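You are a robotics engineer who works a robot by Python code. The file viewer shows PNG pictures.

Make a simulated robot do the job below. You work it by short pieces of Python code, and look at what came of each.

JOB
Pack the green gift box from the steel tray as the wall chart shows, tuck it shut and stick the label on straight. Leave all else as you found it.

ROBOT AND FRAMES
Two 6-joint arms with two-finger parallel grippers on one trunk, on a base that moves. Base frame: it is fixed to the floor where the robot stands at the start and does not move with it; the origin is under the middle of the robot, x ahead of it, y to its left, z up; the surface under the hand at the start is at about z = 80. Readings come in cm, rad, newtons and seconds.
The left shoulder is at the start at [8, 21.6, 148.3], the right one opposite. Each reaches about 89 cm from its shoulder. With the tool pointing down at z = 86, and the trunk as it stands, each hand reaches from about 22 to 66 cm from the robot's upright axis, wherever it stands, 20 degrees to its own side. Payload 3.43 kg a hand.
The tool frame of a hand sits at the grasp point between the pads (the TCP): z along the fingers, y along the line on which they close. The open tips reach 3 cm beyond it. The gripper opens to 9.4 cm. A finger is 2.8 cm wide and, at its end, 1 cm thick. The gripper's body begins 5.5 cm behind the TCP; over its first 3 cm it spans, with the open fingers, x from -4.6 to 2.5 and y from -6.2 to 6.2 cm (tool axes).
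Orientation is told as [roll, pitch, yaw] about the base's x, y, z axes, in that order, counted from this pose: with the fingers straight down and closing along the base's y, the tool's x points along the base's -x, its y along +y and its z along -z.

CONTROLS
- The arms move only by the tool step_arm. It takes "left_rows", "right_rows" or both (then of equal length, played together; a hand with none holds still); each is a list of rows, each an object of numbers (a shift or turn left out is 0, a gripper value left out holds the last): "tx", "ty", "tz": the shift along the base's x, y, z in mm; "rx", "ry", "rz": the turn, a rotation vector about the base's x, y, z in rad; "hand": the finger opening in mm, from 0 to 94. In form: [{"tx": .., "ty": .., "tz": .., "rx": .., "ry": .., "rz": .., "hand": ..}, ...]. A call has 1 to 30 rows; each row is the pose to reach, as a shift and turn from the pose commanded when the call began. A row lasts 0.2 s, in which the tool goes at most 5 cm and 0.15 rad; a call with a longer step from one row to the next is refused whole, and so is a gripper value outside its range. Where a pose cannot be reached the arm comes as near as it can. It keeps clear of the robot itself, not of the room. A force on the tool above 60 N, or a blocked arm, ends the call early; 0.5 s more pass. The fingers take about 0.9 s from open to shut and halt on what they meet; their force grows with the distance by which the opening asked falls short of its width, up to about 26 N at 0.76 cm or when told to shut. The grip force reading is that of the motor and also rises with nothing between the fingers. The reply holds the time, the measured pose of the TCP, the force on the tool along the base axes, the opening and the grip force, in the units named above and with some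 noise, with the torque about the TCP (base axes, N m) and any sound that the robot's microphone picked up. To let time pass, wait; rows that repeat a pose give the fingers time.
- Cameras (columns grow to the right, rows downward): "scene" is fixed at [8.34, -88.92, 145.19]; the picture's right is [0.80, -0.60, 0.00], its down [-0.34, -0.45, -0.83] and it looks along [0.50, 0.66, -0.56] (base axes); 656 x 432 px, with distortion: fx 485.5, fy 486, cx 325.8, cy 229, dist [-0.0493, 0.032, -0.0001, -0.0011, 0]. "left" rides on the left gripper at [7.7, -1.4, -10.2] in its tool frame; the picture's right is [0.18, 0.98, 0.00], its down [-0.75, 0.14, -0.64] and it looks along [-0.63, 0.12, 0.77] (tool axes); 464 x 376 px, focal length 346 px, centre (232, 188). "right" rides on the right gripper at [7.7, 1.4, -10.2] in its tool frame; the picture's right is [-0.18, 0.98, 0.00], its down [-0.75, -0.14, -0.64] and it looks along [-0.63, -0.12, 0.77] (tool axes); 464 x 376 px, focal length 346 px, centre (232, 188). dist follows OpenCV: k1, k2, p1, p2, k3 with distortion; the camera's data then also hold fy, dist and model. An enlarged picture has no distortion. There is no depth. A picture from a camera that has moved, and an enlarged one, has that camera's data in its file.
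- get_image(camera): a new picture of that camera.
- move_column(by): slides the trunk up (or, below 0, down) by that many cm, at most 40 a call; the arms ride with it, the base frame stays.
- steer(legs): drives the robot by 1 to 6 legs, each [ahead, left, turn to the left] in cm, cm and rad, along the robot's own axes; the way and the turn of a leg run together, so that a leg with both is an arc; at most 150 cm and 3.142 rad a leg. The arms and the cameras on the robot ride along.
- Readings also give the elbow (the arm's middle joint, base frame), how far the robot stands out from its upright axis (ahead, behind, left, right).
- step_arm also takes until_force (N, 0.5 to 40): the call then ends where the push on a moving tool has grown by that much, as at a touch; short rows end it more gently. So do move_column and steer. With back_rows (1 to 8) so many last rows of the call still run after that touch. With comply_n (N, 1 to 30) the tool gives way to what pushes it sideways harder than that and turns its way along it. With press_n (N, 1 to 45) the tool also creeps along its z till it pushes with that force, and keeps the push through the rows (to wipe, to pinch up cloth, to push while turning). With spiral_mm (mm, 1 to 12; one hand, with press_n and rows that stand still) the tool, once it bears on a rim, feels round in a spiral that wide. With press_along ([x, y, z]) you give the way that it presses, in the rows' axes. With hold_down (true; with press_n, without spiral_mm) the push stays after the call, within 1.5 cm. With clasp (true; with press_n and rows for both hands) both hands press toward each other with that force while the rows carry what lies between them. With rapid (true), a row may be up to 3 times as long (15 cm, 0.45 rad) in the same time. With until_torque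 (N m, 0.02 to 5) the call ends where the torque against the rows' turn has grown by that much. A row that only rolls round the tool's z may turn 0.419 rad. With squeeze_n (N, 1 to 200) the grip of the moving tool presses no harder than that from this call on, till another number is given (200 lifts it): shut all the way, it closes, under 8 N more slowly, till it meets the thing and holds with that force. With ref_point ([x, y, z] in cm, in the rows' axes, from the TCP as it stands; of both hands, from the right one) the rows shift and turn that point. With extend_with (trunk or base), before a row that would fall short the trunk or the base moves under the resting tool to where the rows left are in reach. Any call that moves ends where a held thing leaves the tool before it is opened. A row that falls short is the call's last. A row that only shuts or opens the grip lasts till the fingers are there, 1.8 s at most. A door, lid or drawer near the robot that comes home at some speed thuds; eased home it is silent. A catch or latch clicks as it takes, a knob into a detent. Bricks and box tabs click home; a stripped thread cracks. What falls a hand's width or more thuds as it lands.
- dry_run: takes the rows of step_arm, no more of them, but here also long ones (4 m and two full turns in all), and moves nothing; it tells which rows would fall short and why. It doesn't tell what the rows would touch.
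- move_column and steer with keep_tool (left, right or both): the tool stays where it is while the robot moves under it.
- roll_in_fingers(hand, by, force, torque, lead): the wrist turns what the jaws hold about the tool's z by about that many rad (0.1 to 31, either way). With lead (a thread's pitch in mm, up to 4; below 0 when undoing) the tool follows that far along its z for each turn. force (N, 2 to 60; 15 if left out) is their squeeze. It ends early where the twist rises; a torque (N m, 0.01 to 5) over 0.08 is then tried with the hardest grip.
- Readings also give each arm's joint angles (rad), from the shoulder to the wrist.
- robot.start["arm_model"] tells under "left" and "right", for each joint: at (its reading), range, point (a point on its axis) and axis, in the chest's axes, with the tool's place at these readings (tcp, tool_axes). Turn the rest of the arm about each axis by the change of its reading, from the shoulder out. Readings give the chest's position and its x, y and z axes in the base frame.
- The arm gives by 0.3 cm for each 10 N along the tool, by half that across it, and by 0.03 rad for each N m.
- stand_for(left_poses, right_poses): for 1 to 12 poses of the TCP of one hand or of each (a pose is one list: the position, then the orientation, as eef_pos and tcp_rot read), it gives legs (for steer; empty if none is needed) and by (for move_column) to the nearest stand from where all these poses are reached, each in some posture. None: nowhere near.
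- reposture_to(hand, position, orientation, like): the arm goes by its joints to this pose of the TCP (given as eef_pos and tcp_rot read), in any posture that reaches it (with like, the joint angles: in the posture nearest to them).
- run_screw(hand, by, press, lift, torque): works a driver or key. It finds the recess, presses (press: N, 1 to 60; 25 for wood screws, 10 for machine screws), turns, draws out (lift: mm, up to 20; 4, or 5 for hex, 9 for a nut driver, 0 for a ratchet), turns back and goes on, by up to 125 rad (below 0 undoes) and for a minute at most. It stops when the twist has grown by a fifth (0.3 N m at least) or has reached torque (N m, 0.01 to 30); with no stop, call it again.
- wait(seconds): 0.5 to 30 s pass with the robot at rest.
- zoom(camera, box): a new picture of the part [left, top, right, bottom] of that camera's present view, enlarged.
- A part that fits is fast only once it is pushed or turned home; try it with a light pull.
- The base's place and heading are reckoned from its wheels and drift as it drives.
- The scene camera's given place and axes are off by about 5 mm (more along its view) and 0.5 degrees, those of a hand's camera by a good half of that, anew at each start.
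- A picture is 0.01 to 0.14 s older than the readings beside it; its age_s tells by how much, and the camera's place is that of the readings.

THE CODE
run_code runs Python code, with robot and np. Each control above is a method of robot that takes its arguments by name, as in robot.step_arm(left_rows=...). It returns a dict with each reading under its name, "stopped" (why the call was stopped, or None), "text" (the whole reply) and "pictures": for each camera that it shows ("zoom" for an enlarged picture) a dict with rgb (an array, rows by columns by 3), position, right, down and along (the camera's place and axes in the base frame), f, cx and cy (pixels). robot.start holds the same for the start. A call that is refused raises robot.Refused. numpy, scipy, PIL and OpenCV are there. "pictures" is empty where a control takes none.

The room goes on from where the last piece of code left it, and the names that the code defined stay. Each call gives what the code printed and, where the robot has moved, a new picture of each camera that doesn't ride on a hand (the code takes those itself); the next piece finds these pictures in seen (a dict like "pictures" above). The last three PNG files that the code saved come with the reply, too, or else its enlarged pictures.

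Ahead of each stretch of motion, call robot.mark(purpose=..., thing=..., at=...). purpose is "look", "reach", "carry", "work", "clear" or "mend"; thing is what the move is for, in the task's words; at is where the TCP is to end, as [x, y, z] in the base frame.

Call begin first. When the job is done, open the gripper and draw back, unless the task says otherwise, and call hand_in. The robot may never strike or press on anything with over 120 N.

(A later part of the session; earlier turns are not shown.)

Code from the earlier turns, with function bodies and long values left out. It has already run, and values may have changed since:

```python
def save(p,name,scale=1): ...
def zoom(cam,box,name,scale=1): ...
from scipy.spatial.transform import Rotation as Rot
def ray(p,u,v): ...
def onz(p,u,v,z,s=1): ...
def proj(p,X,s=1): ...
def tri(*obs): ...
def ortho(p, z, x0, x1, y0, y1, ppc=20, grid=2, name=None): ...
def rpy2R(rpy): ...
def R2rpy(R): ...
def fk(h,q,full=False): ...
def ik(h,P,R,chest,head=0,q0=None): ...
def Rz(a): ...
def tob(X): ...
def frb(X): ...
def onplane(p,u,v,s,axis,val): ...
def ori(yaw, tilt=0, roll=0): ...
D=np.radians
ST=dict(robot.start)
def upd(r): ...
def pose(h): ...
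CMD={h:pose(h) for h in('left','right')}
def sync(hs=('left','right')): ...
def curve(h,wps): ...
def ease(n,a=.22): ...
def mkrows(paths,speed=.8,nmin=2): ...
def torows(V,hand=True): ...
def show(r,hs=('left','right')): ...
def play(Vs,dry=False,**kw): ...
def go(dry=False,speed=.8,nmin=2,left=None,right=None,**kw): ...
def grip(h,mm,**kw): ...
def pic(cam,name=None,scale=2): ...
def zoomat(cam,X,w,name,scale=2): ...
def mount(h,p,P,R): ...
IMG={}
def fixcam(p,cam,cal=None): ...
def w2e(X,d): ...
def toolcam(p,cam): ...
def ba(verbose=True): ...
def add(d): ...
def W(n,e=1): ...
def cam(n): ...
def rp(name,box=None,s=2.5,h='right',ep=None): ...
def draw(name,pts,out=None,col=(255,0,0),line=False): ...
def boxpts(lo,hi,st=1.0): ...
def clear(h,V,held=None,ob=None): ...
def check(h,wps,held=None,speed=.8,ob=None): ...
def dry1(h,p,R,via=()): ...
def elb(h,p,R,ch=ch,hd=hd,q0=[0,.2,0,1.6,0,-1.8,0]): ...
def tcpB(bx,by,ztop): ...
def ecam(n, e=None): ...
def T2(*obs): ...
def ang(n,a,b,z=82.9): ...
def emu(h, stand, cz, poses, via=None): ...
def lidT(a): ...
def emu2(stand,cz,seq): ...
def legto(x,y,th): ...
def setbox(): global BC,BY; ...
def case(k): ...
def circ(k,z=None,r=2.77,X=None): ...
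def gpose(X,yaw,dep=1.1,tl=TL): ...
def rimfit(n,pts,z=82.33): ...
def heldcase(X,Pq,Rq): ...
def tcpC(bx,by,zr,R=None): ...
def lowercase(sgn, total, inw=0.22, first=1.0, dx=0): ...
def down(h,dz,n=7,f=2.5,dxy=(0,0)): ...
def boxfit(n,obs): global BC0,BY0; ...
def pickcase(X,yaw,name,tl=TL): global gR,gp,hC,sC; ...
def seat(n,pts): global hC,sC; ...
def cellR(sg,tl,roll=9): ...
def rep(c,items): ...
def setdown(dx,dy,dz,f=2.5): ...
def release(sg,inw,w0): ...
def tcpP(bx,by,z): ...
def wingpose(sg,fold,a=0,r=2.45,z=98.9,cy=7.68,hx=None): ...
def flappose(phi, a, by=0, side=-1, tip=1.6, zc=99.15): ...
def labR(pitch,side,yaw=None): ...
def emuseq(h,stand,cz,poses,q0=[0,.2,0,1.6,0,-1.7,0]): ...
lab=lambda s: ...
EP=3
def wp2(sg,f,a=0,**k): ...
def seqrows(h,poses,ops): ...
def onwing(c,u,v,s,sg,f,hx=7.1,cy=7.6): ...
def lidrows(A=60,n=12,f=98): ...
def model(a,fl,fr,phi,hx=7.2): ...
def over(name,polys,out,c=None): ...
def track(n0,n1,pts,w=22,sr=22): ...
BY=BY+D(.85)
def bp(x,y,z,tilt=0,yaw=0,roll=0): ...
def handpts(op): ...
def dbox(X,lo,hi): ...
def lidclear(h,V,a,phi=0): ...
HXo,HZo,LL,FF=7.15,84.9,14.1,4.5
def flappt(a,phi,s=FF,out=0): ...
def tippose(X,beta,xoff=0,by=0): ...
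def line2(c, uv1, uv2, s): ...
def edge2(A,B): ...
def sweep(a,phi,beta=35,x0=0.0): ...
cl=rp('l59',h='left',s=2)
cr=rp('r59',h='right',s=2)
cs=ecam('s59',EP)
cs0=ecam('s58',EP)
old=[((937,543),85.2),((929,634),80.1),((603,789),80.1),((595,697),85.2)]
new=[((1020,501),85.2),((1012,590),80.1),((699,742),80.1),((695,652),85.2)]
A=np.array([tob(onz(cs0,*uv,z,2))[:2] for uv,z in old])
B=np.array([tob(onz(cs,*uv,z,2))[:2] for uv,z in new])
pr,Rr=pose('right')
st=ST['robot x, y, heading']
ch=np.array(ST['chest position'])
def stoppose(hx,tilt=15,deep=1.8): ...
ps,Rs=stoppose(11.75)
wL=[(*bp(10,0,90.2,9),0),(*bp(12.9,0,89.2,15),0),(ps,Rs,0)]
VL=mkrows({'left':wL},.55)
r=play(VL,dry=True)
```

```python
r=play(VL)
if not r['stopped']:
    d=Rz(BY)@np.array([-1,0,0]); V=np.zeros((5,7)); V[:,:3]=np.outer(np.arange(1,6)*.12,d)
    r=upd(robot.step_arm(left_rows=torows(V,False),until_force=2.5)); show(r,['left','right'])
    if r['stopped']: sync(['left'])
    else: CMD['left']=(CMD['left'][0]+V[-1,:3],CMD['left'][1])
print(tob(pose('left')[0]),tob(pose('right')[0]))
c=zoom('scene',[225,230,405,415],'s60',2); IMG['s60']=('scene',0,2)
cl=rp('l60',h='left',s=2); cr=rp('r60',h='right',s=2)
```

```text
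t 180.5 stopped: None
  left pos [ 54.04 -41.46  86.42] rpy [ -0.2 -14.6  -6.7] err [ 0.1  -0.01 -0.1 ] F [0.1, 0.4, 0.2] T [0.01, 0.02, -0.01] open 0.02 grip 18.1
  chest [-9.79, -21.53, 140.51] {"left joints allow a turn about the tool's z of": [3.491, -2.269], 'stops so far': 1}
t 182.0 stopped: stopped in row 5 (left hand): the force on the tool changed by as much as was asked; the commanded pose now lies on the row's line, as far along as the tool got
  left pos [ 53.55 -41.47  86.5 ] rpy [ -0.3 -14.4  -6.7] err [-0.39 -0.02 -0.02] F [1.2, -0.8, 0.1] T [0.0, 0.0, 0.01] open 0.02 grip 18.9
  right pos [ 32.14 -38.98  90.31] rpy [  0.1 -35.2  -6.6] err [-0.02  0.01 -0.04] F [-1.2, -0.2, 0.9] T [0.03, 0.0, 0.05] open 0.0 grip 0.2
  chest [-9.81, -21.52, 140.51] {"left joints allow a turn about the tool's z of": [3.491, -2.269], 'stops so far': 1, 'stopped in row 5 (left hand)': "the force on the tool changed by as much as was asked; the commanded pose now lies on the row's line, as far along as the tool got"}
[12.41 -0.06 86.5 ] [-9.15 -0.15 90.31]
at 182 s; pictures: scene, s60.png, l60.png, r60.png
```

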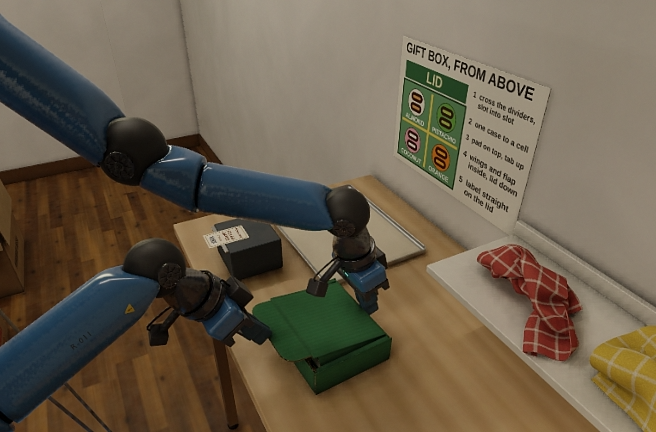

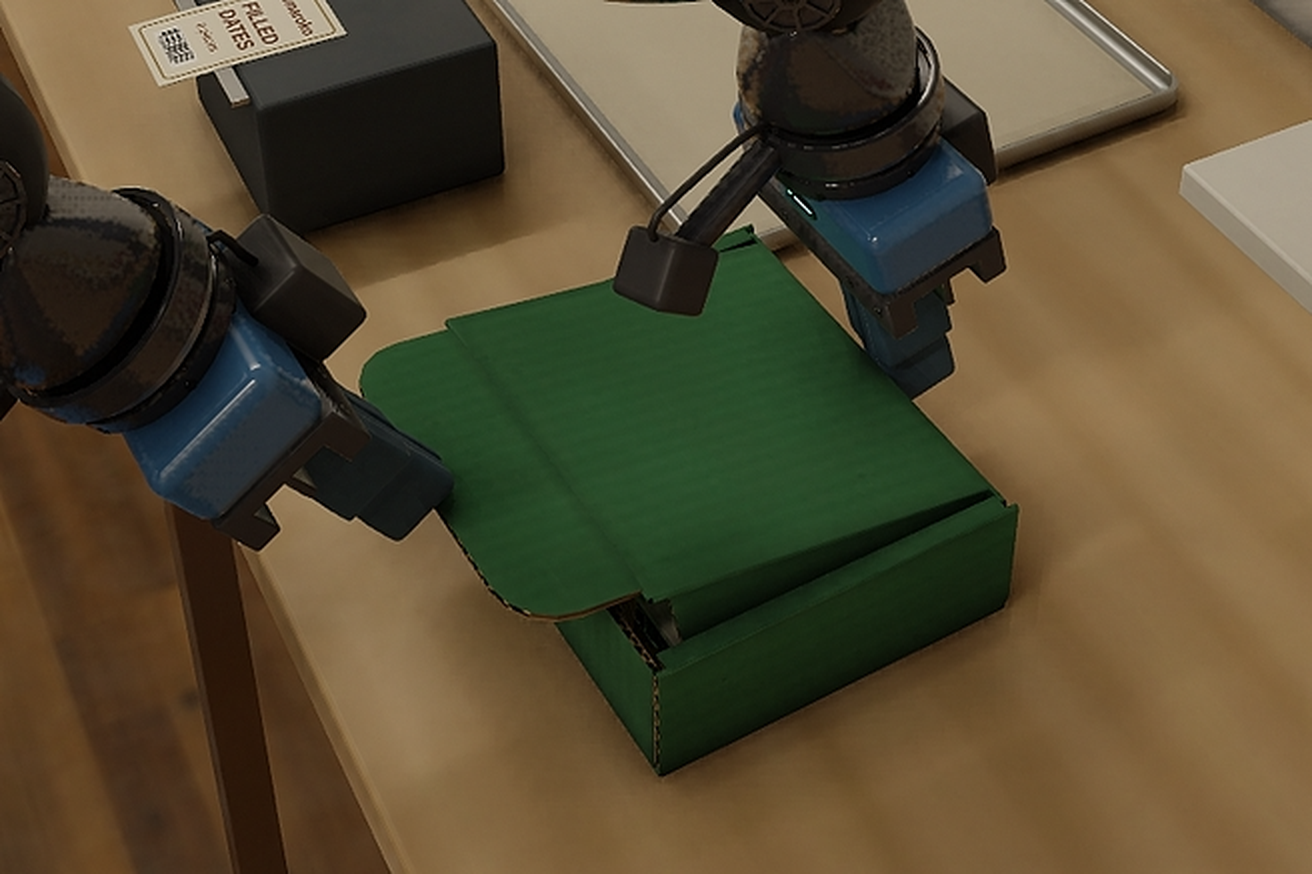

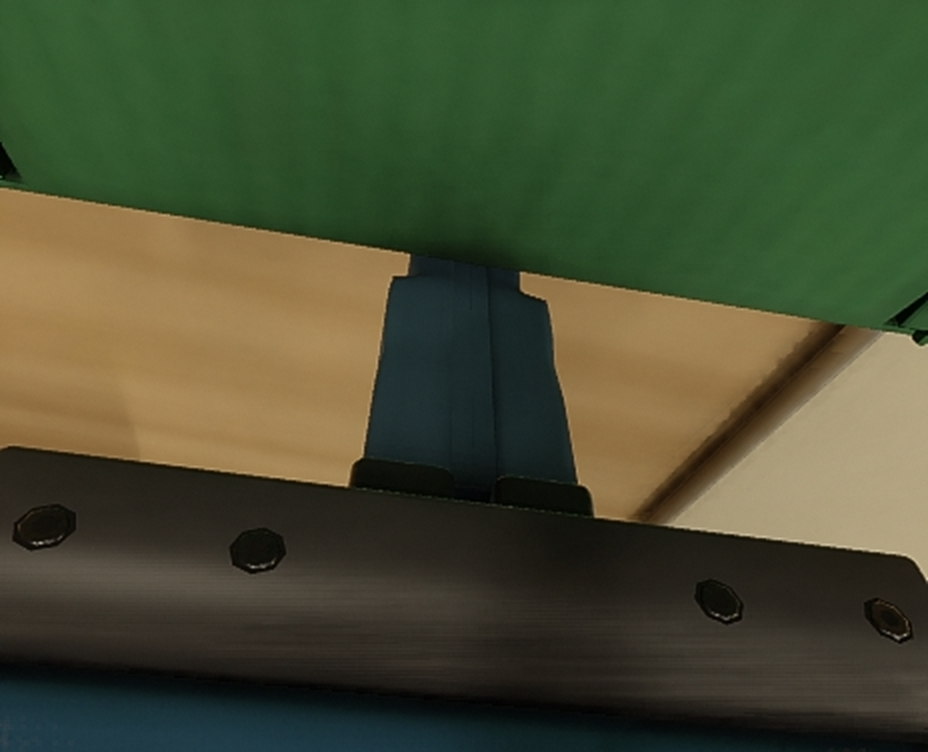

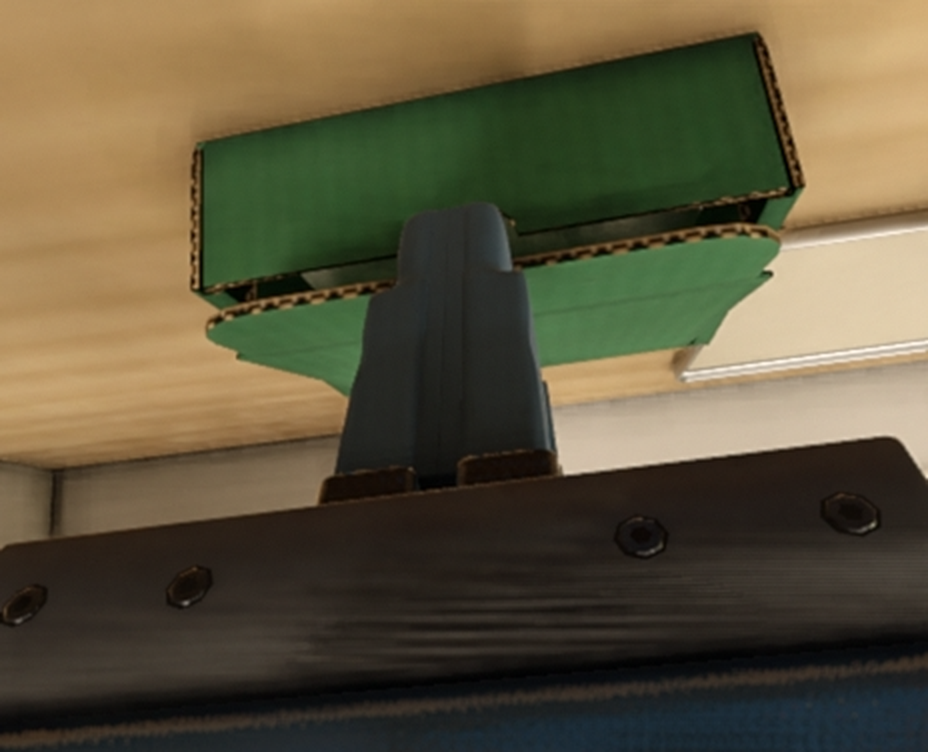

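```python
cs=ecam('s60',EP)
print('flap tip',edge2((cs,(360,395),(492,589),2),(cr,(260,303),(720,230),2)))
pR0,RR0=CMD['right']; pL0,RL0=CMD['left']; A0=79.9; DX0=4.05
X0=flappt(A0,0,FF,.14)+[DX0,0,0]; ct=RR0.T@(frb(X0)-pR0); print(X0,'contact in tool',ct)
def fold_state(a,phi,beta,tipx,dz=0,ctool=None):
    X=flappt(a,phi,FF,.14); dx=tipx-X[0]; X=X+[dx,0,dz]; R=Rz(BY)@ori(0,D(beta))
    return (frb(X)-R@(ct if ctool is None else ctool),R),(pL0+Rz(BY)@np.array([dx-DX0,0,0]),RL0),dx
S=[(80,6,38,.02),(80,13,42,.05),(79.7,19,48,.15),(79,24,55,.25),(78,29,62,.35),(76.5,35,69,.45),(75,41,75,.5)]
St=[fold_state(a,f,b,X0[0]+t) for a,f,b,t in S]; print([round(s[2],2) for s in St])
pre=Rz(BY)@np.array([-.12,0,0])
Vs={'right':seqrows('right',[s[0] for s in St],[0]*len(S)),'left':seqrows('left',[(s[1][0]+pre,s[1][1]) for s in St],[0]*len(S))}
r=play(Vs,dry=True)
robot.mark(purpose='work',thing='flap of the green gift box',at=St[-1][0][0].tolist())
r=play(Vs,until_force=14)
print(tob(pose('left')[0]),tob(pose('right')[0]))
c=zoom('scene',[215,240,395,425],'s61',2); IMG['s61']=('scene',0,2)
cr=rp('r61',h='right',s=2)
```

```text
flap tip (array([-7.06, 87.87]), np.float64(-0.4), np.float64(-0.2))
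[-7.09  0.   88.3 ] contact in tool [-0.48  0.15  2.85]
[np.float64(4.15), np.float64(4.2), np.float64(4.25), np.float64(4.27), np.float64(4.25), np.float64(4.16), np.float64(3.99)]
7 rows: every row is in reach
t 184.0 stopped: None
  right pos [ 31.38 -38.8   86.84] rpy [ -0.2 -74.8  -6.7] err [-0.44  0.14 -0.13] F [-9.4, 0.5, 1.5] T [-0.02, 0.03, 0.06] open 0.0 grip 0.0
  left pos [ 53.73 -41.4   86.64] rpy [ -0.3 -15.   -6.7] err [0.36 0.05 0.14] F [10.1, -1.7, -1.4] T [-0.03, -0.15, 0.04] open 0.02 grip 18.0
  chest [-9.78, -21.54, 140.51] {"left joints allow a turn about the tool's z of": [3.491, -2.269], "right joints allow a turn about the tool's z of": [1.222, -4.712], 'stops so far': 1}
[12.58  0.03 86.64] [-9.92 -0.07 86.84]
at 184 s; pictures: scene, s61.png, r61.png
```

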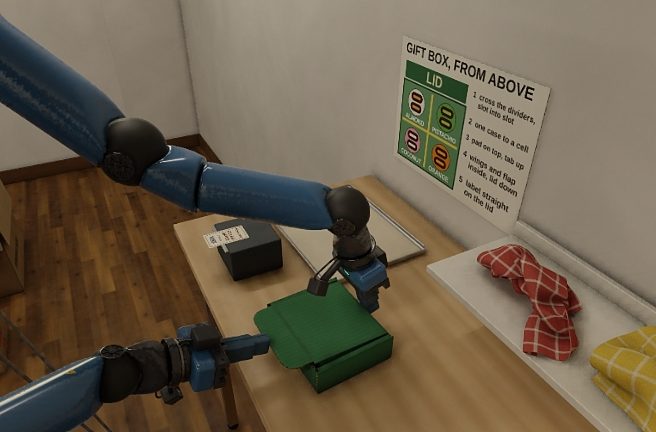

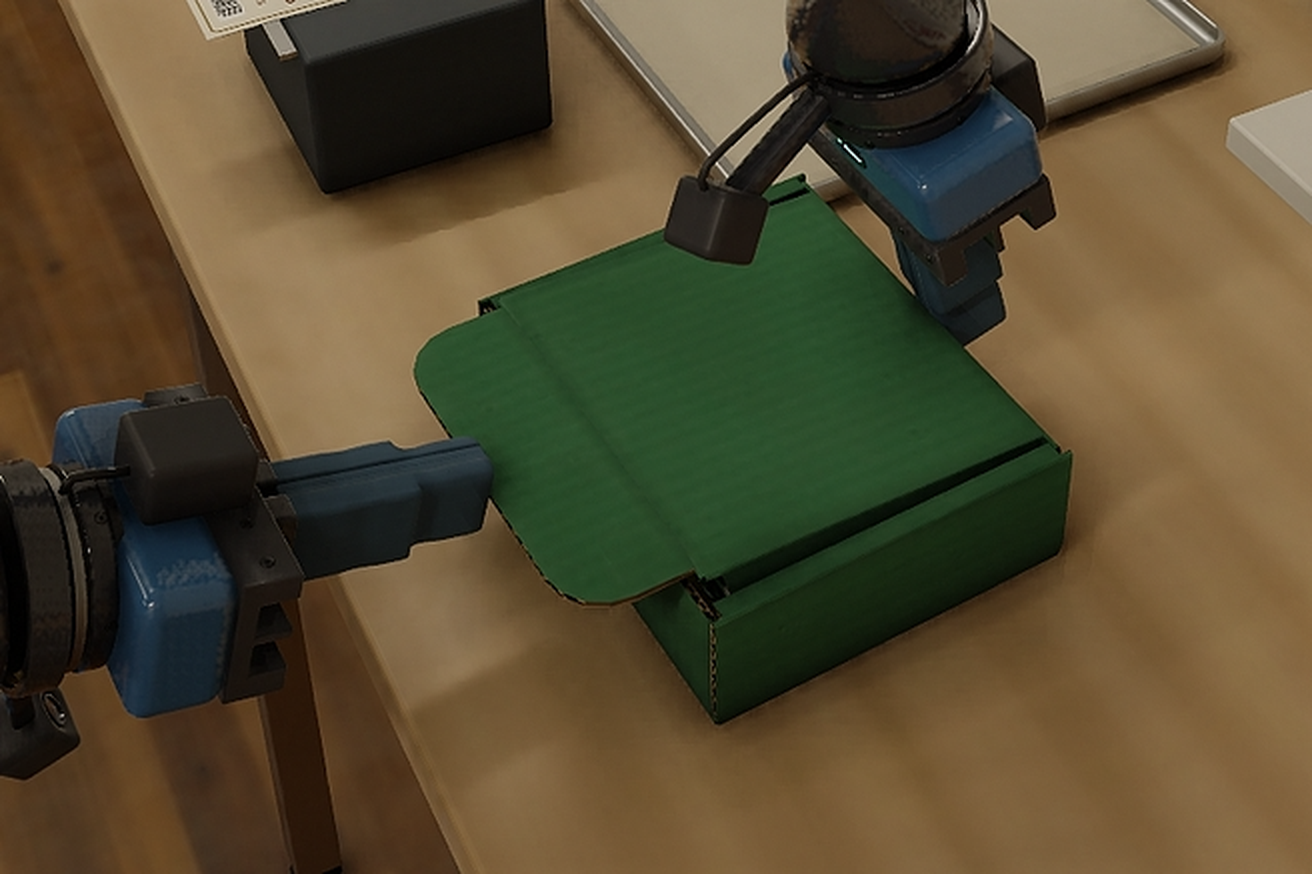

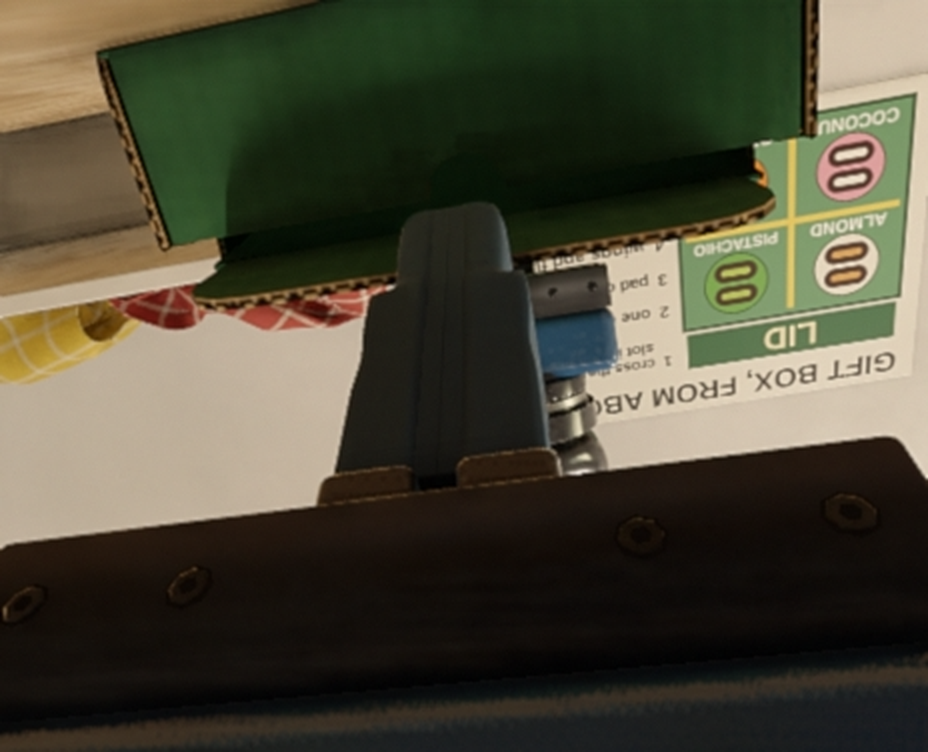

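```python
cs=ecam('s61',EP)
print('flap tip',edge2((cs,(419,388),(548,577),2),(cr,(250,305),(720,225),2)))
print('crease',onplane(cs,497,304,2,1,7.75),onplane(cs,706,582,2,1,-7.75))
print('FRtop',tob(onz(cs,713,622,85.2,2)),'BRtop',tob(onz(cs,1071,452,85.2,2)))
pr,Rr=pose('right'); print('face centre',tob(pr+3*Rr[:,2]),'contact',tob(pr+Rr@ct),'cmd',tob(CMD['right'][0]+CMD['right'][1]@ct))
dz=[-.45,-.9,-1.35,-1.8,-2.25,-2.7,-3.0]; dx=[-.03,-.03,0,.05,.14,.26,.36]
V=np.zeros((7,7)); V[:,:3]=np.c_[dx,np.zeros(7),dz]@Rz(BY).T
r=play({'right':V},dry=True)
```

```text
flap tip (array([-6.94, 86.22]), np.float64(-0.7), np.float64(0.3))
crease [-2.6   7.75 85.93] [-2.4  -7.75 85.92]
FRtop [-2.73 -8.77 85.2 ] BRtop [11.89 -8.76 85.2 ]
face centre [-7.03 -0.07 86.05] contact [-7.04  0.08 86.56] cmd [-6.59  0.   86.7 ]
7 rows: every row is in reach
at 184 s; pictures: scene
```

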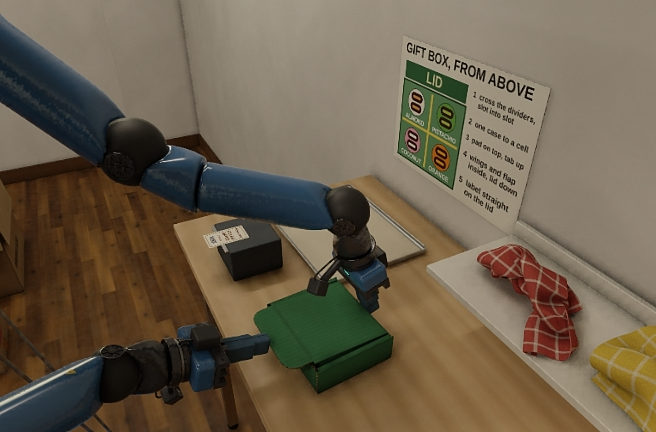

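```python
robot.mark(purpose='work',thing='flap of the green gift box',at=(CMD['right'][0]+V[-1,:3]).tolist())
r=play({'right':V},until_force=12); show(r,['left'])
print(tob(pose('left')[0]),tob(pose('right')[0]))
c=zoom('scene',[215,240,395,425],'s62',2); IMG['s62']=('scene',0,2)
cr=rp('r62',h='right',s=2)
```

```text
t 185.8 stopped: None
  right pos [ 31.98 -38.7   84.  ] rpy [  0.2 -74.8  -6.9] err [-0.2   0.28  0.03] F [-6.8, 1.1, 1.4] T [-0.02, -0.01, 0.03] open 0.0 grip 0.2
  chest [-9.78, -21.54, 140.51] {"right joints allow a turn about the tool's z of": [1.047, -4.887], 'stops so far': 1}
t 185.8 stopped: None
  left pos [ 53.81 -41.5   86.6 ] rpy [ -0.3 -15.   -6.7] err [ 0.44 -0.05  0.1 ] F [8.4, -1.1, 1.3] T [-0.01, -0.1, 0.02] open 0.02 grip 18.0
  chest [-9.78, -21.54, 140.51] {"right joints allow a turn about the tool's z of": [1.047, -4.887], 'stops so far': 1}
[12.67 -0.06 86.6 ] [-9.34  0.11 84.  ]
at 186 s; pictures: scene, s62.png, r62.png
```

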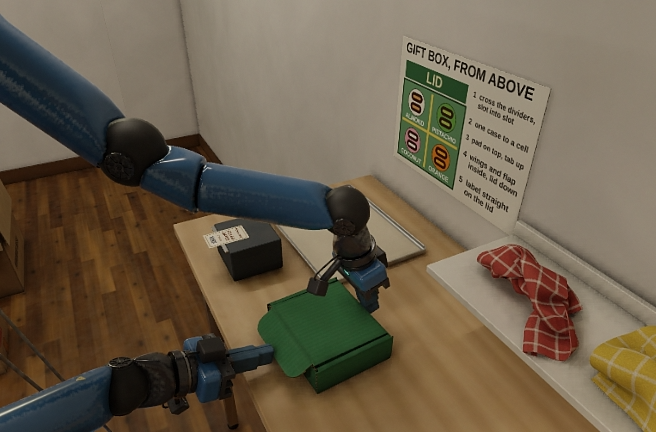

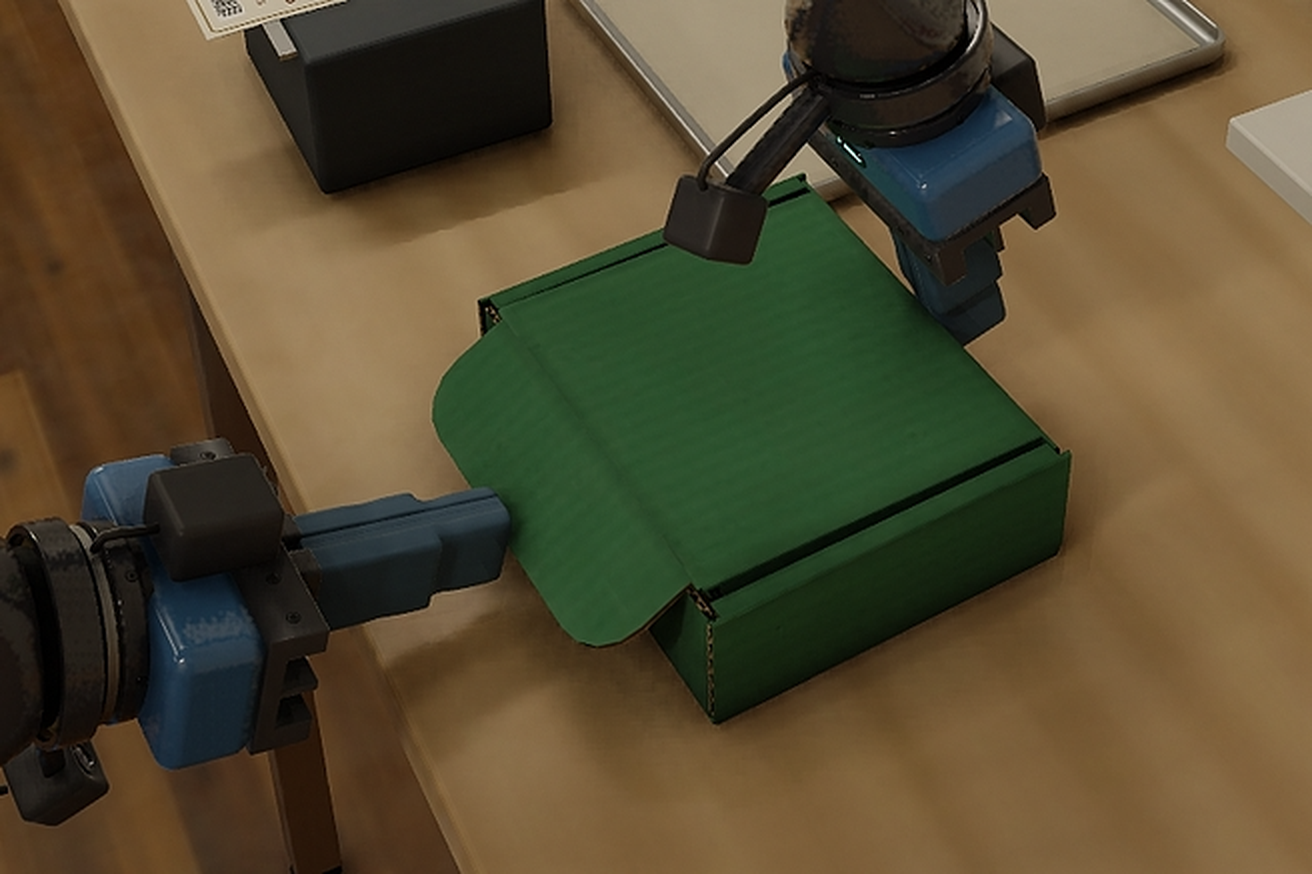

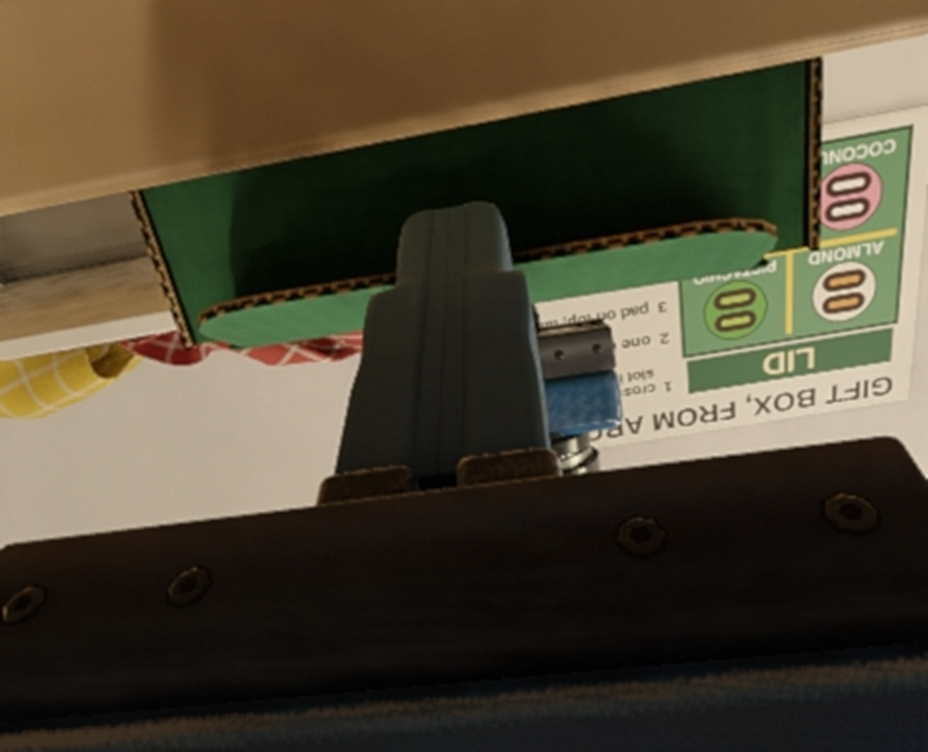

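```python
cs=ecam('s62',EP)
tp=edge2((cs,(436,428),(572,634),2),(cr,(250,299),(720,224),2)); print('flap tip',tp)
print('crease',onplane(cs,499,317,2,1,7.75),onplane(cs,704,592,2,1,-7.75))
print('FRtop',tob(onz(cs,712,622,85.2,2)),'BRtop',tob(onz(cs,1070,452,85.2,2)),'FLtop',tob(onz(cs,479,300,85.2,2)))
pr,Rr=pose('right'); print('face centre',tob(pr+3*Rr[:,2]),'contact',tob(pr+Rr@ct),'cmd',tob(CMD['right'][0]+CMD['right'][1]@ct))
print('tip in tool',Rr.T@(frb([tp[0][0],0,tp[0][1]])-pr))
print('left cmd',tob(CMD['left'][0]),'dx by left (measured)',tob(pose('left')[0])[0]-tob(pL0)[0]+DX0)
from scipy.optimize import brentq
def a_for(phi,z): return brentq(lambda a:flappt(a,phi,FF,.14)[2]-z,40,100)
for f,z in [(25,83.3),(35,83),(45,83.5),(55,84.2),(65,85),(75,85.9),(85,86.6),(95,87),(104,87.1)]:
    a=a_for(f,z); print(f,round(a,1),flappt(a,f,FF,.14),flappt(a,f,0))
```

```text
flap tip (array([-6.31, 83.33]), np.float64(-0.2), np.float64(-0.4))
crease [-2.56  7.75 85.24] [-2.49 -7.75 85.48]
FRtop [-2.76 -8.75 85.2 ] BRtop [11.86 -8.74 85.2 ] FLtop [-2.79  9.03 85.2 ]
face centre [-6.44  0.11 83.21] contact [-6.46  0.26 83.72] cmd [-6.23 -0.   83.7 ]
tip in tool [-0.15 -0.12  3.1 ]
left cmd [12.23 -0.06 86.5 ] dx by left (measured) 4.3117216594748635
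25 89.5 [-11.1   0.   83.3] [-6.95  0.   85.04]
35 88.2 [-10.79   0.    83.  ] [-6.94  0.   85.35]
45 84.5 [-10.45   0.    83.5 ] [-6.88  0.   86.25]
55 80.2 [-10.01   0.    84.2 ] [-6.75  0.   87.3 ]
65 75.7 [-9.47  0.   85.  ] [-6.51  0.   88.39]
75 70.8 [-8.81  0.   85.9 ] [-6.16  0.   89.54]
85 66.6 [-8.05  0.   86.6 ] [-5.79  0.   90.49]
95 63.7 [-7.26  0.   87.  ] [-5.49  0.   91.14]
104 62.4 [-6.54  0.   87.1 ] [-5.34  0.   91.44]
at 186 s; pictures: none, as the robot has not moved
```

```python
ct=np.array([-.15,0,3.0]); pB,RB=CMD['right']; XB=tob(pB+RB@ct); pA,RA=CMD['left']; print(XB)
def st2(close,z,beta,xb=0):
    R=Rz(BY)@ori(0,D(beta)); return (frb([XB[0]+xb,0,z])-R@ct,R),(pA+Rz(BY)@np.array([-(close-xb),0,0]),RA)
S=[(.2,83.15,78),(.5,83.05,82),(.8,83.3,85),(1.05,83.75,86),(1.3,84.3,86),(1.6,84.9,86)]
St=[st2(*s) for s in S]
Vs={'right':seqrows('right',[s[0] for s in St],[0]*len(S)),'left':seqrows('left',[s[1] for s in St],[0]*len(S))}
r=play(Vs,dry=True)
if 'every row' in r['text']:
    robot.mark(purpose='work',thing='flap of the green gift box',at=St[-1][0][0].tolist())
    r=play(Vs,until_force=13)
    print(tob(pose('left')[0]),tob(pose('right')[0]))
    c=zoom('scene',[215,240,395,425],'s63',2); IMG['s63']=('scene',0,2)
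    cr=rp('r63',h='right',s=2)
```

```text
[-6.17 -0.15 83.34]
6 rows: every row is in reach
t 187.5 stopped: None
  right pos [ 31.85 -38.73  84.65] rpy [  2.5 -85.6  -9.4] err [-0.28  0.1  -0.31] F [-5.0, 0.7, -0.1] T [0.02, 0.0, 0.01] open 0.0 grip 0.1
  left pos [ 52.08 -41.19  86.48] rpy [ -0.2 -14.8  -6.8] err [ 0.3   0.07 -0.02] F [4.0, -0.4, -0.8] T [0.0, -0.05, 0.03] open 0.02 grip 17.5
  chest [-9.78, -21.53, 140.51] {"left joints allow a turn about the tool's z of": [3.491, -2.269], "right joints allow a turn about the tool's z of": [0.698, -5.236], 'stops so far': 1}
[10.92  0.04 86.48] [-9.46  0.06 84.65]
at 188 s; pictures: scene, s63.png, r63.png
```

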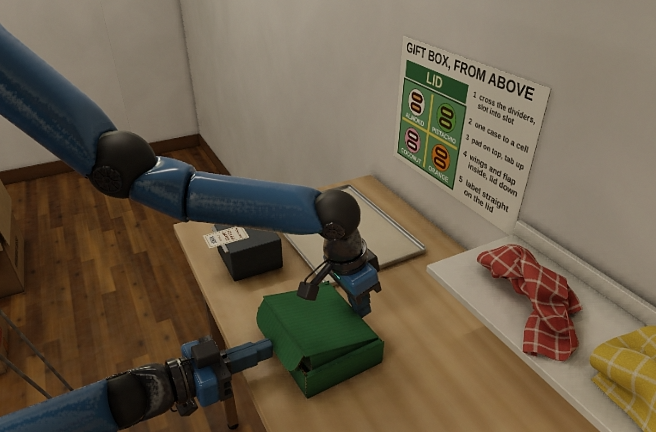

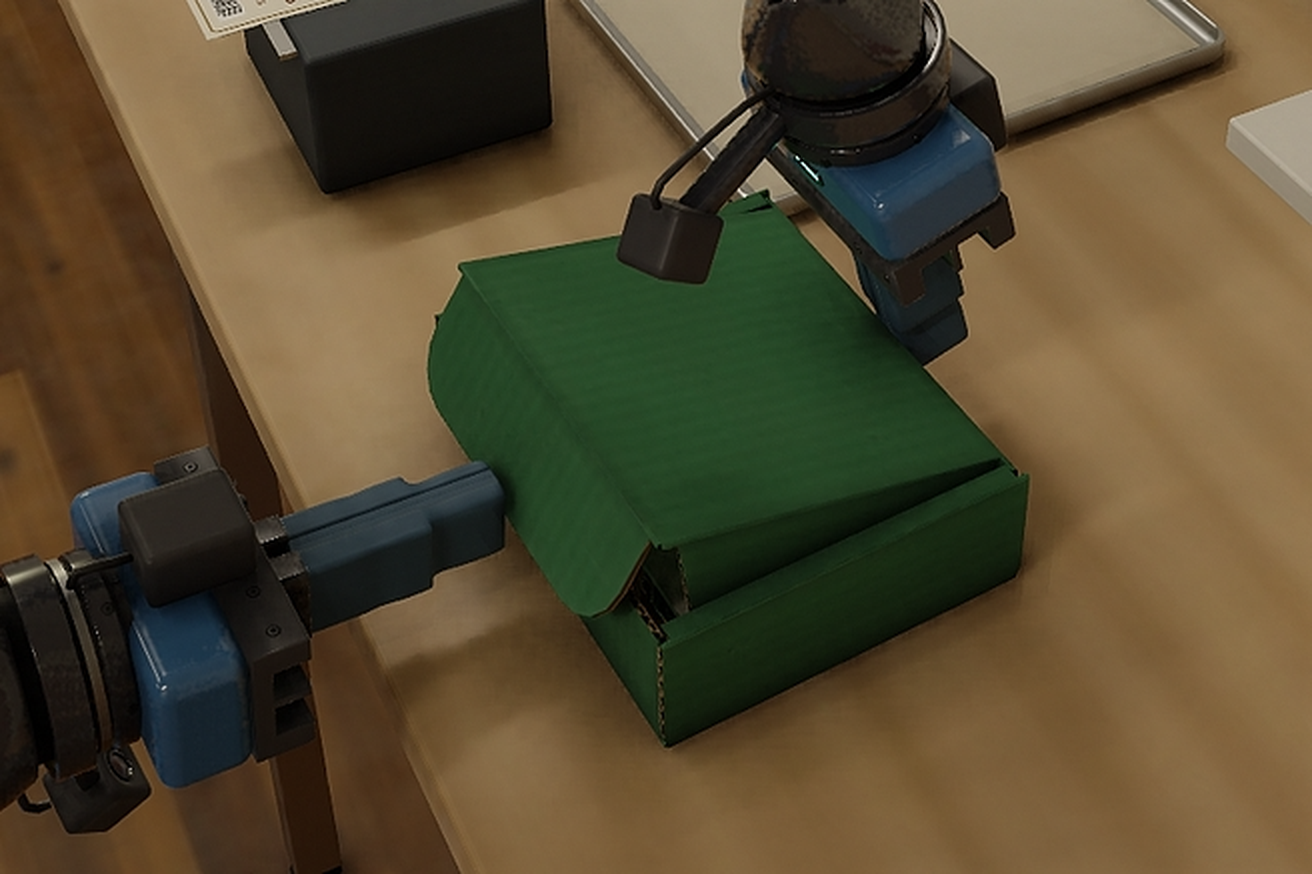

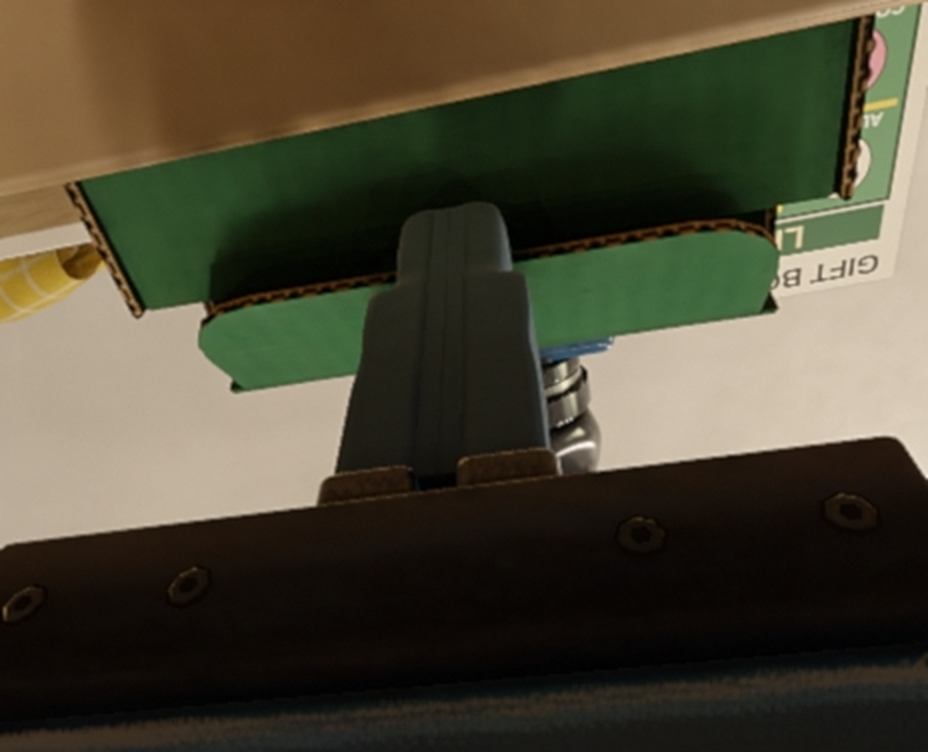

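```python
cs=ecam('s63',EP)
print('flap tip',edge2((cs,(437,408),(566,604),2),(cr,(250,300),(720,222),2)))
print('crease',onplane(cs,459,265,2,1,7.75),onplane(cs,657,547,2,1,-7.75))
print('FRtop',tob(onz(cs,661,646,85.2,2)),'BRtop',tob(onz(cs,1028,475,85.2,2)))
pr,Rr=pose('right'); print('contact',tob(pr+Rr@ct))
S=[(1.85,85.45,86),(2.2,86.05,86),(2.65,86.6,86),(3.1,87.0,86),(3.6,87.25,86),(4.05,87.35,86),(4.35,87.35,86)]
St=[st2(*s) for s in S]
Vs={'right':seqrows('right',[s[0] for s in St],[0]*len(S)),'left':seqrows('left',[s[1] for s in St],[0]*len(S))}
r=play(Vs,dry=True)
if 'every row' in r['text']:
    robot.mark(purpose='work',thing='flap of the green gift box',at=St[-1][0][0].tolist())
    r=play(Vs,until_force=8)
    print(tob(pose('left')[0]),tob(pose('right')[0]))
    c=zoom('scene',[215,240,395,425],'s64',2); IMG['s64']=('scene',0,2)
    c=zoom('scene',[255,325,335,400],'s64b',2); IMG['s64b']=('scene',0,2)
    cr=rp('r64',h='right',s=2)
```

```text
flap tip (array([-6.35, 84.71]), np.float64(0.1), np.float64(-0.1))
crease [-3.96  7.75 88.51] [-4.17 -7.75 88.64]
FRtop [-4.66 -8.74 85.2 ] BRtop [ 9.93 -8.86 85.2 ]
contact [-6.46  0.06 84.57]
7 rows: every row is in reach
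t 189.7 stopped: None
  right pos [ 31.99 -38.57  87.26] rpy [  2.8 -85.7  -9.7] err [-0.14  0.26 -0.15] F [-1.5, 0.9, 0.0] T [-0.01, -0.03, 0.04] open 0.0 grip 0.1
  left pos [ 49.21 -40.98  86.54] rpy [ -0.2 -15.   -6.8] err [ 0.16 -0.05  0.04] F [3.2, -0.7, 1.7] T [0.02, -0.01, 0.0] open 0.02 grip 18.1
  chest [-9.78, -21.53, 140.51] {"left joints allow a turn about the tool's z of": [3.665, -2.269], "right joints allow a turn about the tool's z of": [0.698, -5.236], 'stops so far': 1}
[ 8.04 -0.1  86.54] [-9.34  0.24 87.26]
at 190 s; pictures: scene, s64.png, s64b.png, r64.png
```

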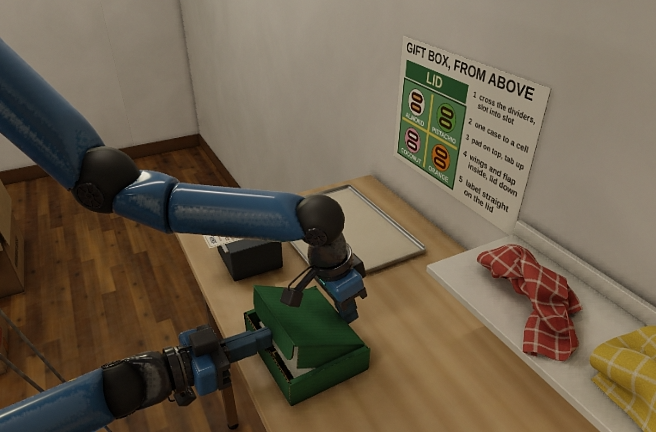

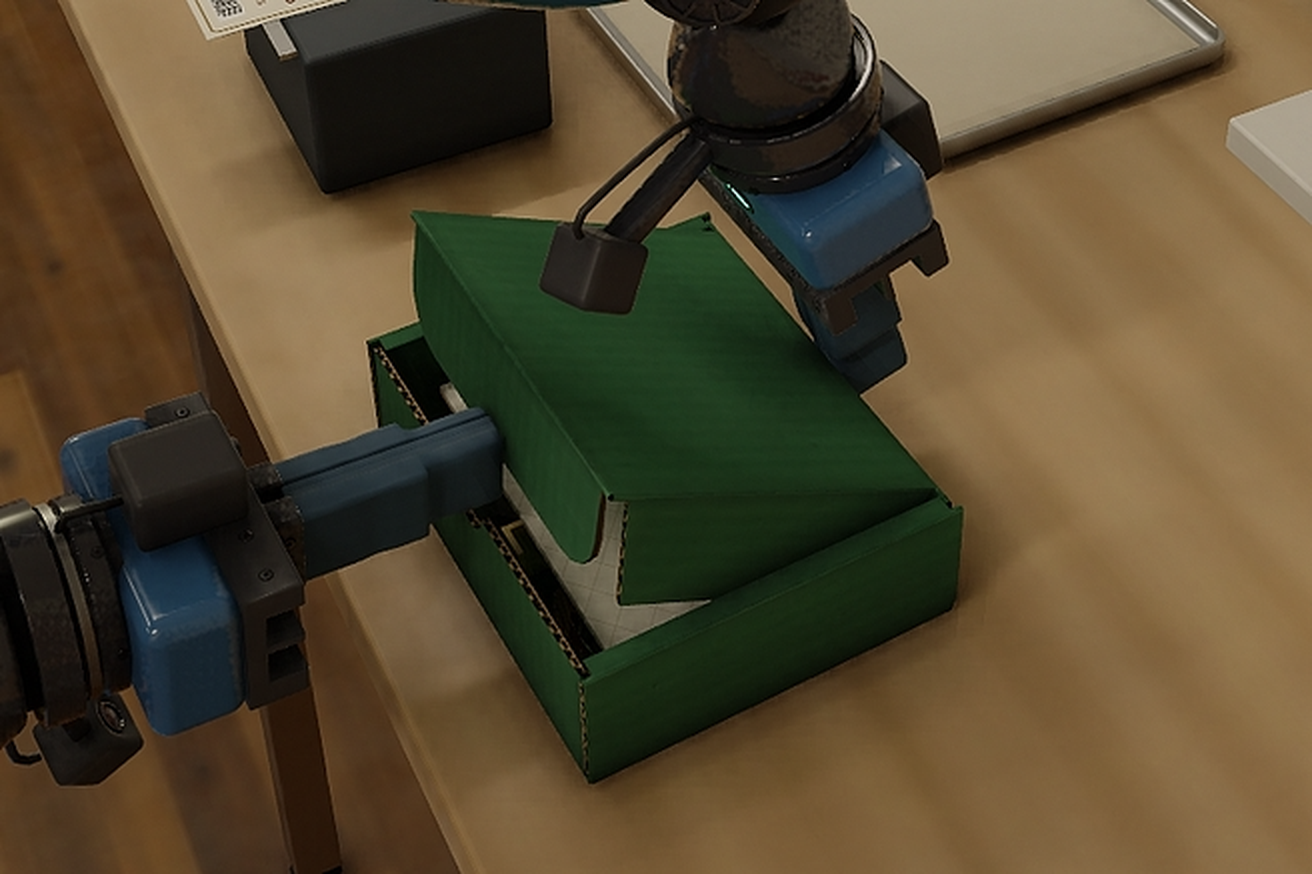

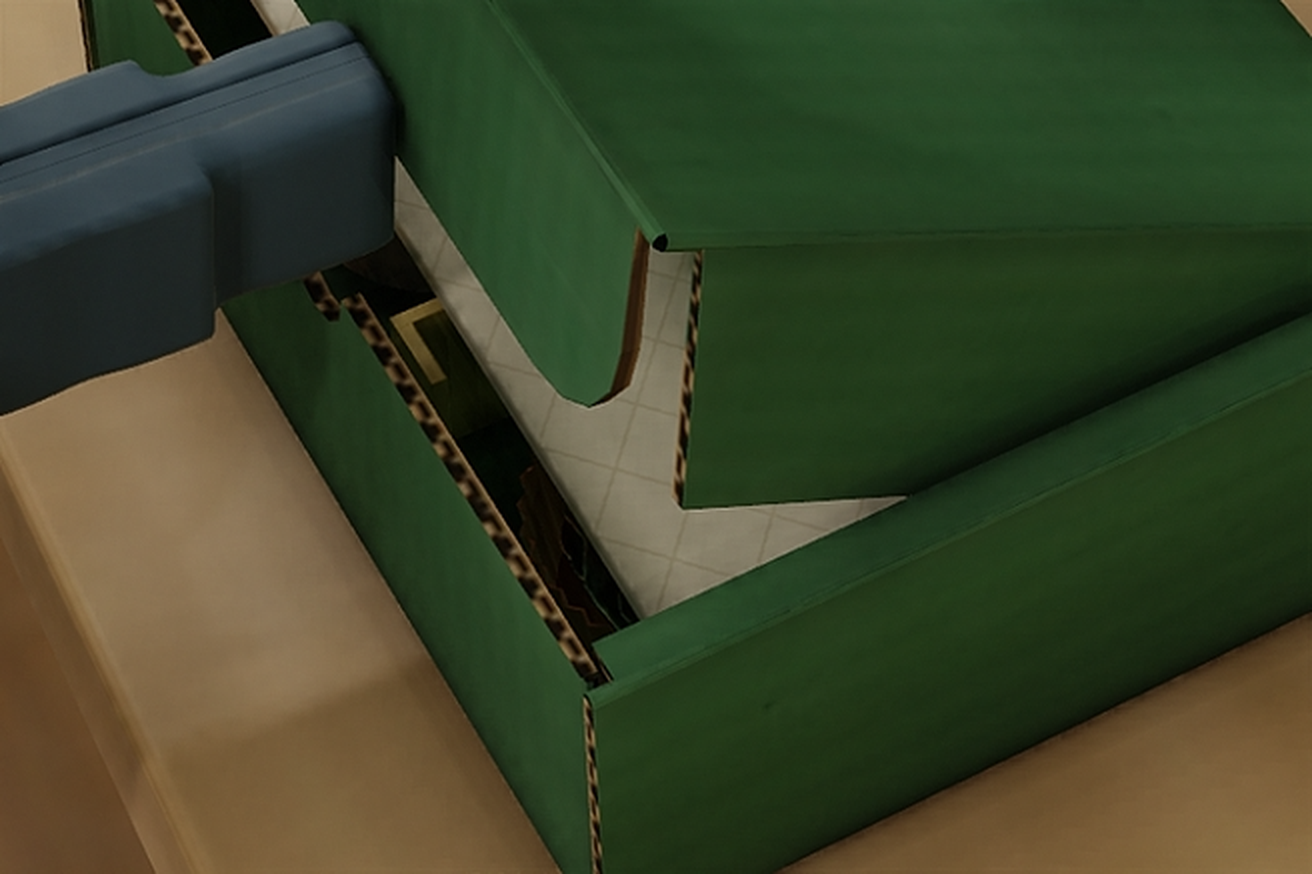

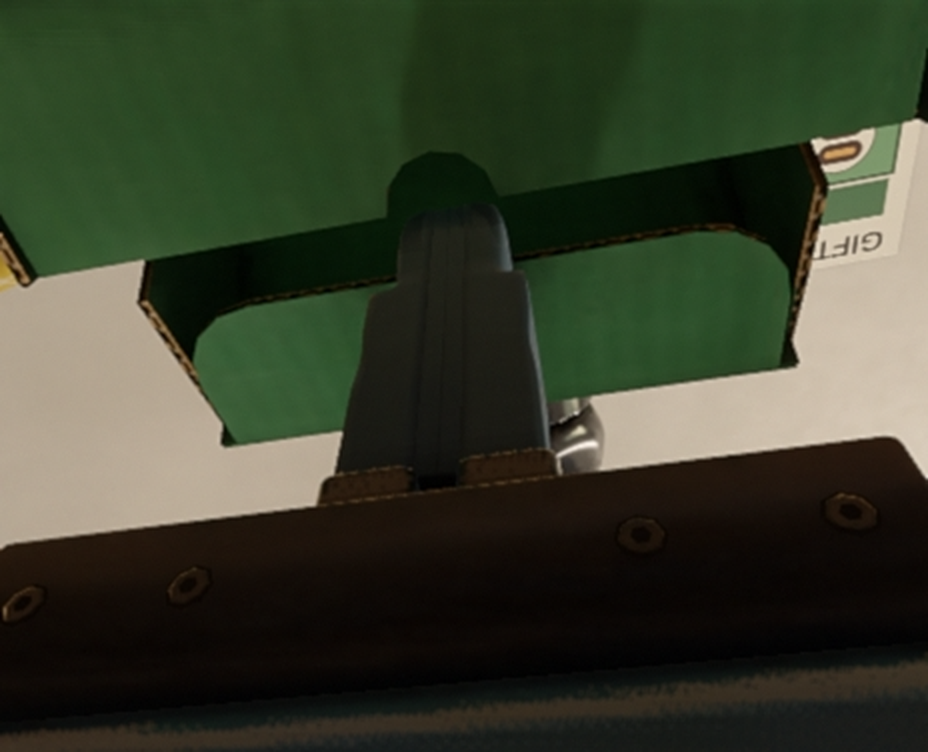

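```python
cs=ecam('s64b',EP); cs1=ecam('s64',EP)
print('flap tip',edge2((cs,(398,157),(555,394),2),(cr,(250,304),(715,228),2)))
print('wall top outer',edge2((cs,(365,335),(580,677),2),(cr,(50,273),(900,123),2)))
print('wall top mid at z',tob(onz(cs,372,328,85.1,2)),tob(onz(cs,585,668,85.1,2)))
print('pad edge',tob(onz(cs,445,310,83.47,2)),tob(onz(cs,635,615,83.47,2)))
print('crease',onplane(cs1,412,212,2,1,7.75),onplane(cs1,610,497,2,1,-7.75))
print('FRtop',tob(onz(cs1,584,686,85.2,2)),'BRtop',tob(onz(cs1,962,507,85.2,2)),'FLtop',tob(onz(cs1,367,341,85.2,2)))
pr,Rr=pose('right'); print('contact',tob(pr+Rr@ct),'lower corner',tob(pr+Rr@[1.4,0,3]),'cmd',tob(CMD['right'][0]+CMD['right'][1]@ct))
pl,Rl=pose('left'); print('left front corner',tob(pl+Rl@[1.4,0,3]),'cmd',tob(CMD['left'][0]+CMD['left'][1]@[1.4,0,3]))
print('notch',[onplane(cr,*uv,2,0,-7.3) for uv in((386,220),(440,152),(497,196))])
```

```text
flap tip (array([-6.32, 87.31]), np.float64(0.4), np.float64(-0.2))
wall top outer (array([-7.42, 85.34]), np.float64(0.5), np.float64(-0.2))
wall top mid at z [-7.22 -1.6  85.1 ] [-7.3 -8.2 85.1]
pad edge [-5.65 -0.47 83.47] [-5.79 -6.59 83.47]
crease [-5.55  7.75 91.76] [-5.74 -7.75 91.82]
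FRtop [-7.51 -8.86 85.2 ] BRtop [ 7.1  -8.88 85.2 ] FLtop [-7.34  9.14 85.2 ]
contact [-6.34  0.23 87.19] lower corner [-6.46  0.24 85.64] cmd [-6.17 -0.   87.35]
left front corner [ 7.46 -0.11 83.28] cmd [ 7.27 -0.08 83.25]
notch [array([-7.3 , -0.98, 85.51]), array([-7.3 ,  0.34, 84.41]), array([-7.3 ,  1.23, 85.43])]
at 190 s; pictures: none, as the robot has not moved
```

```python
def cornerL(x,z,tilt):
    R=Rz(BY)@ori(0,D(tilt)); return frb([x,-.08,z])-R@np.array([1.4,0,3]),R
S=[(7.05,84.1,15),(6.82,84.9,15),(6.6,85.45,14),(5.8,85.9,12),(4.9,86.38,10),(4.1,86.78,8),(3.6,87.0,7)]
Vs={'left':seqrows('left',[cornerL(*s) for s in S],[0]*len(S))}
robot.mark(purpose='reach',thing='lid of the green gift box, to press it down',at=cornerL(*S[-1])[0].tolist())
r=play(Vs,until_force=12); show(r,['right'])
c=zoom('scene',[215,240,395,425],'s65',2); IMG['s65']=('scene',0,2)
c=zoom('scene',[255,325,335,400],'s65b',2); IMG['s65b']=('scene',0,2)
cs=ecam('s65',EP); pts=[(962,509,85.2),(955,606,80.1),(590,779,80.1),(585,686,85.2),(368,343,85.2)]
for p,t in zip(pts,track('s64','s65',[p[:2] for p in pts],w=14,sr=30)):
    a=tob(onz(cs,*p,2)); b=tob(onz(cs,t[0],t[1],p[2],2)); print(a[:2],(b-a)[:2],round(t[2],2))
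pl,Rl=pose('left'); print('left front corner',tob(pl+Rl@[1.4,0,3]))
```

```text
t 192.2 stopped: None
  left pos [ 45.82 -40.54  90.31] rpy [ 0.2 -7.6 -7.3] err [0.   0.02 0.16] F [2.7, 0.0, 1.4] T [0.03, -0.04, -0.01] open 0.02 grip 18.0
  chest [-9.81, -21.5, 140.51] {"left joints allow a turn about the tool's z of": [3.491, -2.269], 'stops so far': 1}
t 192.2 stopped: None
  right pos [ 32.17 -38.69  87.43] rpy [  3.1 -85.9 -10.3] err [0.04 0.14 0.02] F [-2.7, 0.2, -0.5] T [0.01, 0.0, 0.01] open 0.0 grip 0.0
  chest [-9.81, -21.5, 140.51] {"left joints allow a turn about the tool's z of": [3.491, -2.269], 'stops so far': 1}
[ 7.05 -8.95] [-0.15 -0.09] 0.96
[ 7.11 -8.9 ] [-0.16 -0.12] 0.97
[-7.39 -8.62] [-0.15 -0.08] 0.98
[-7.48 -8.88] [-0.15 -0.08] 0.9
[-7.35  9.02] [-0.1  -0.08] 0.98
left front corner [ 3.63 -0.04 87.15]
at 192 s; pictures: scene, s65.png, s65b.png
```

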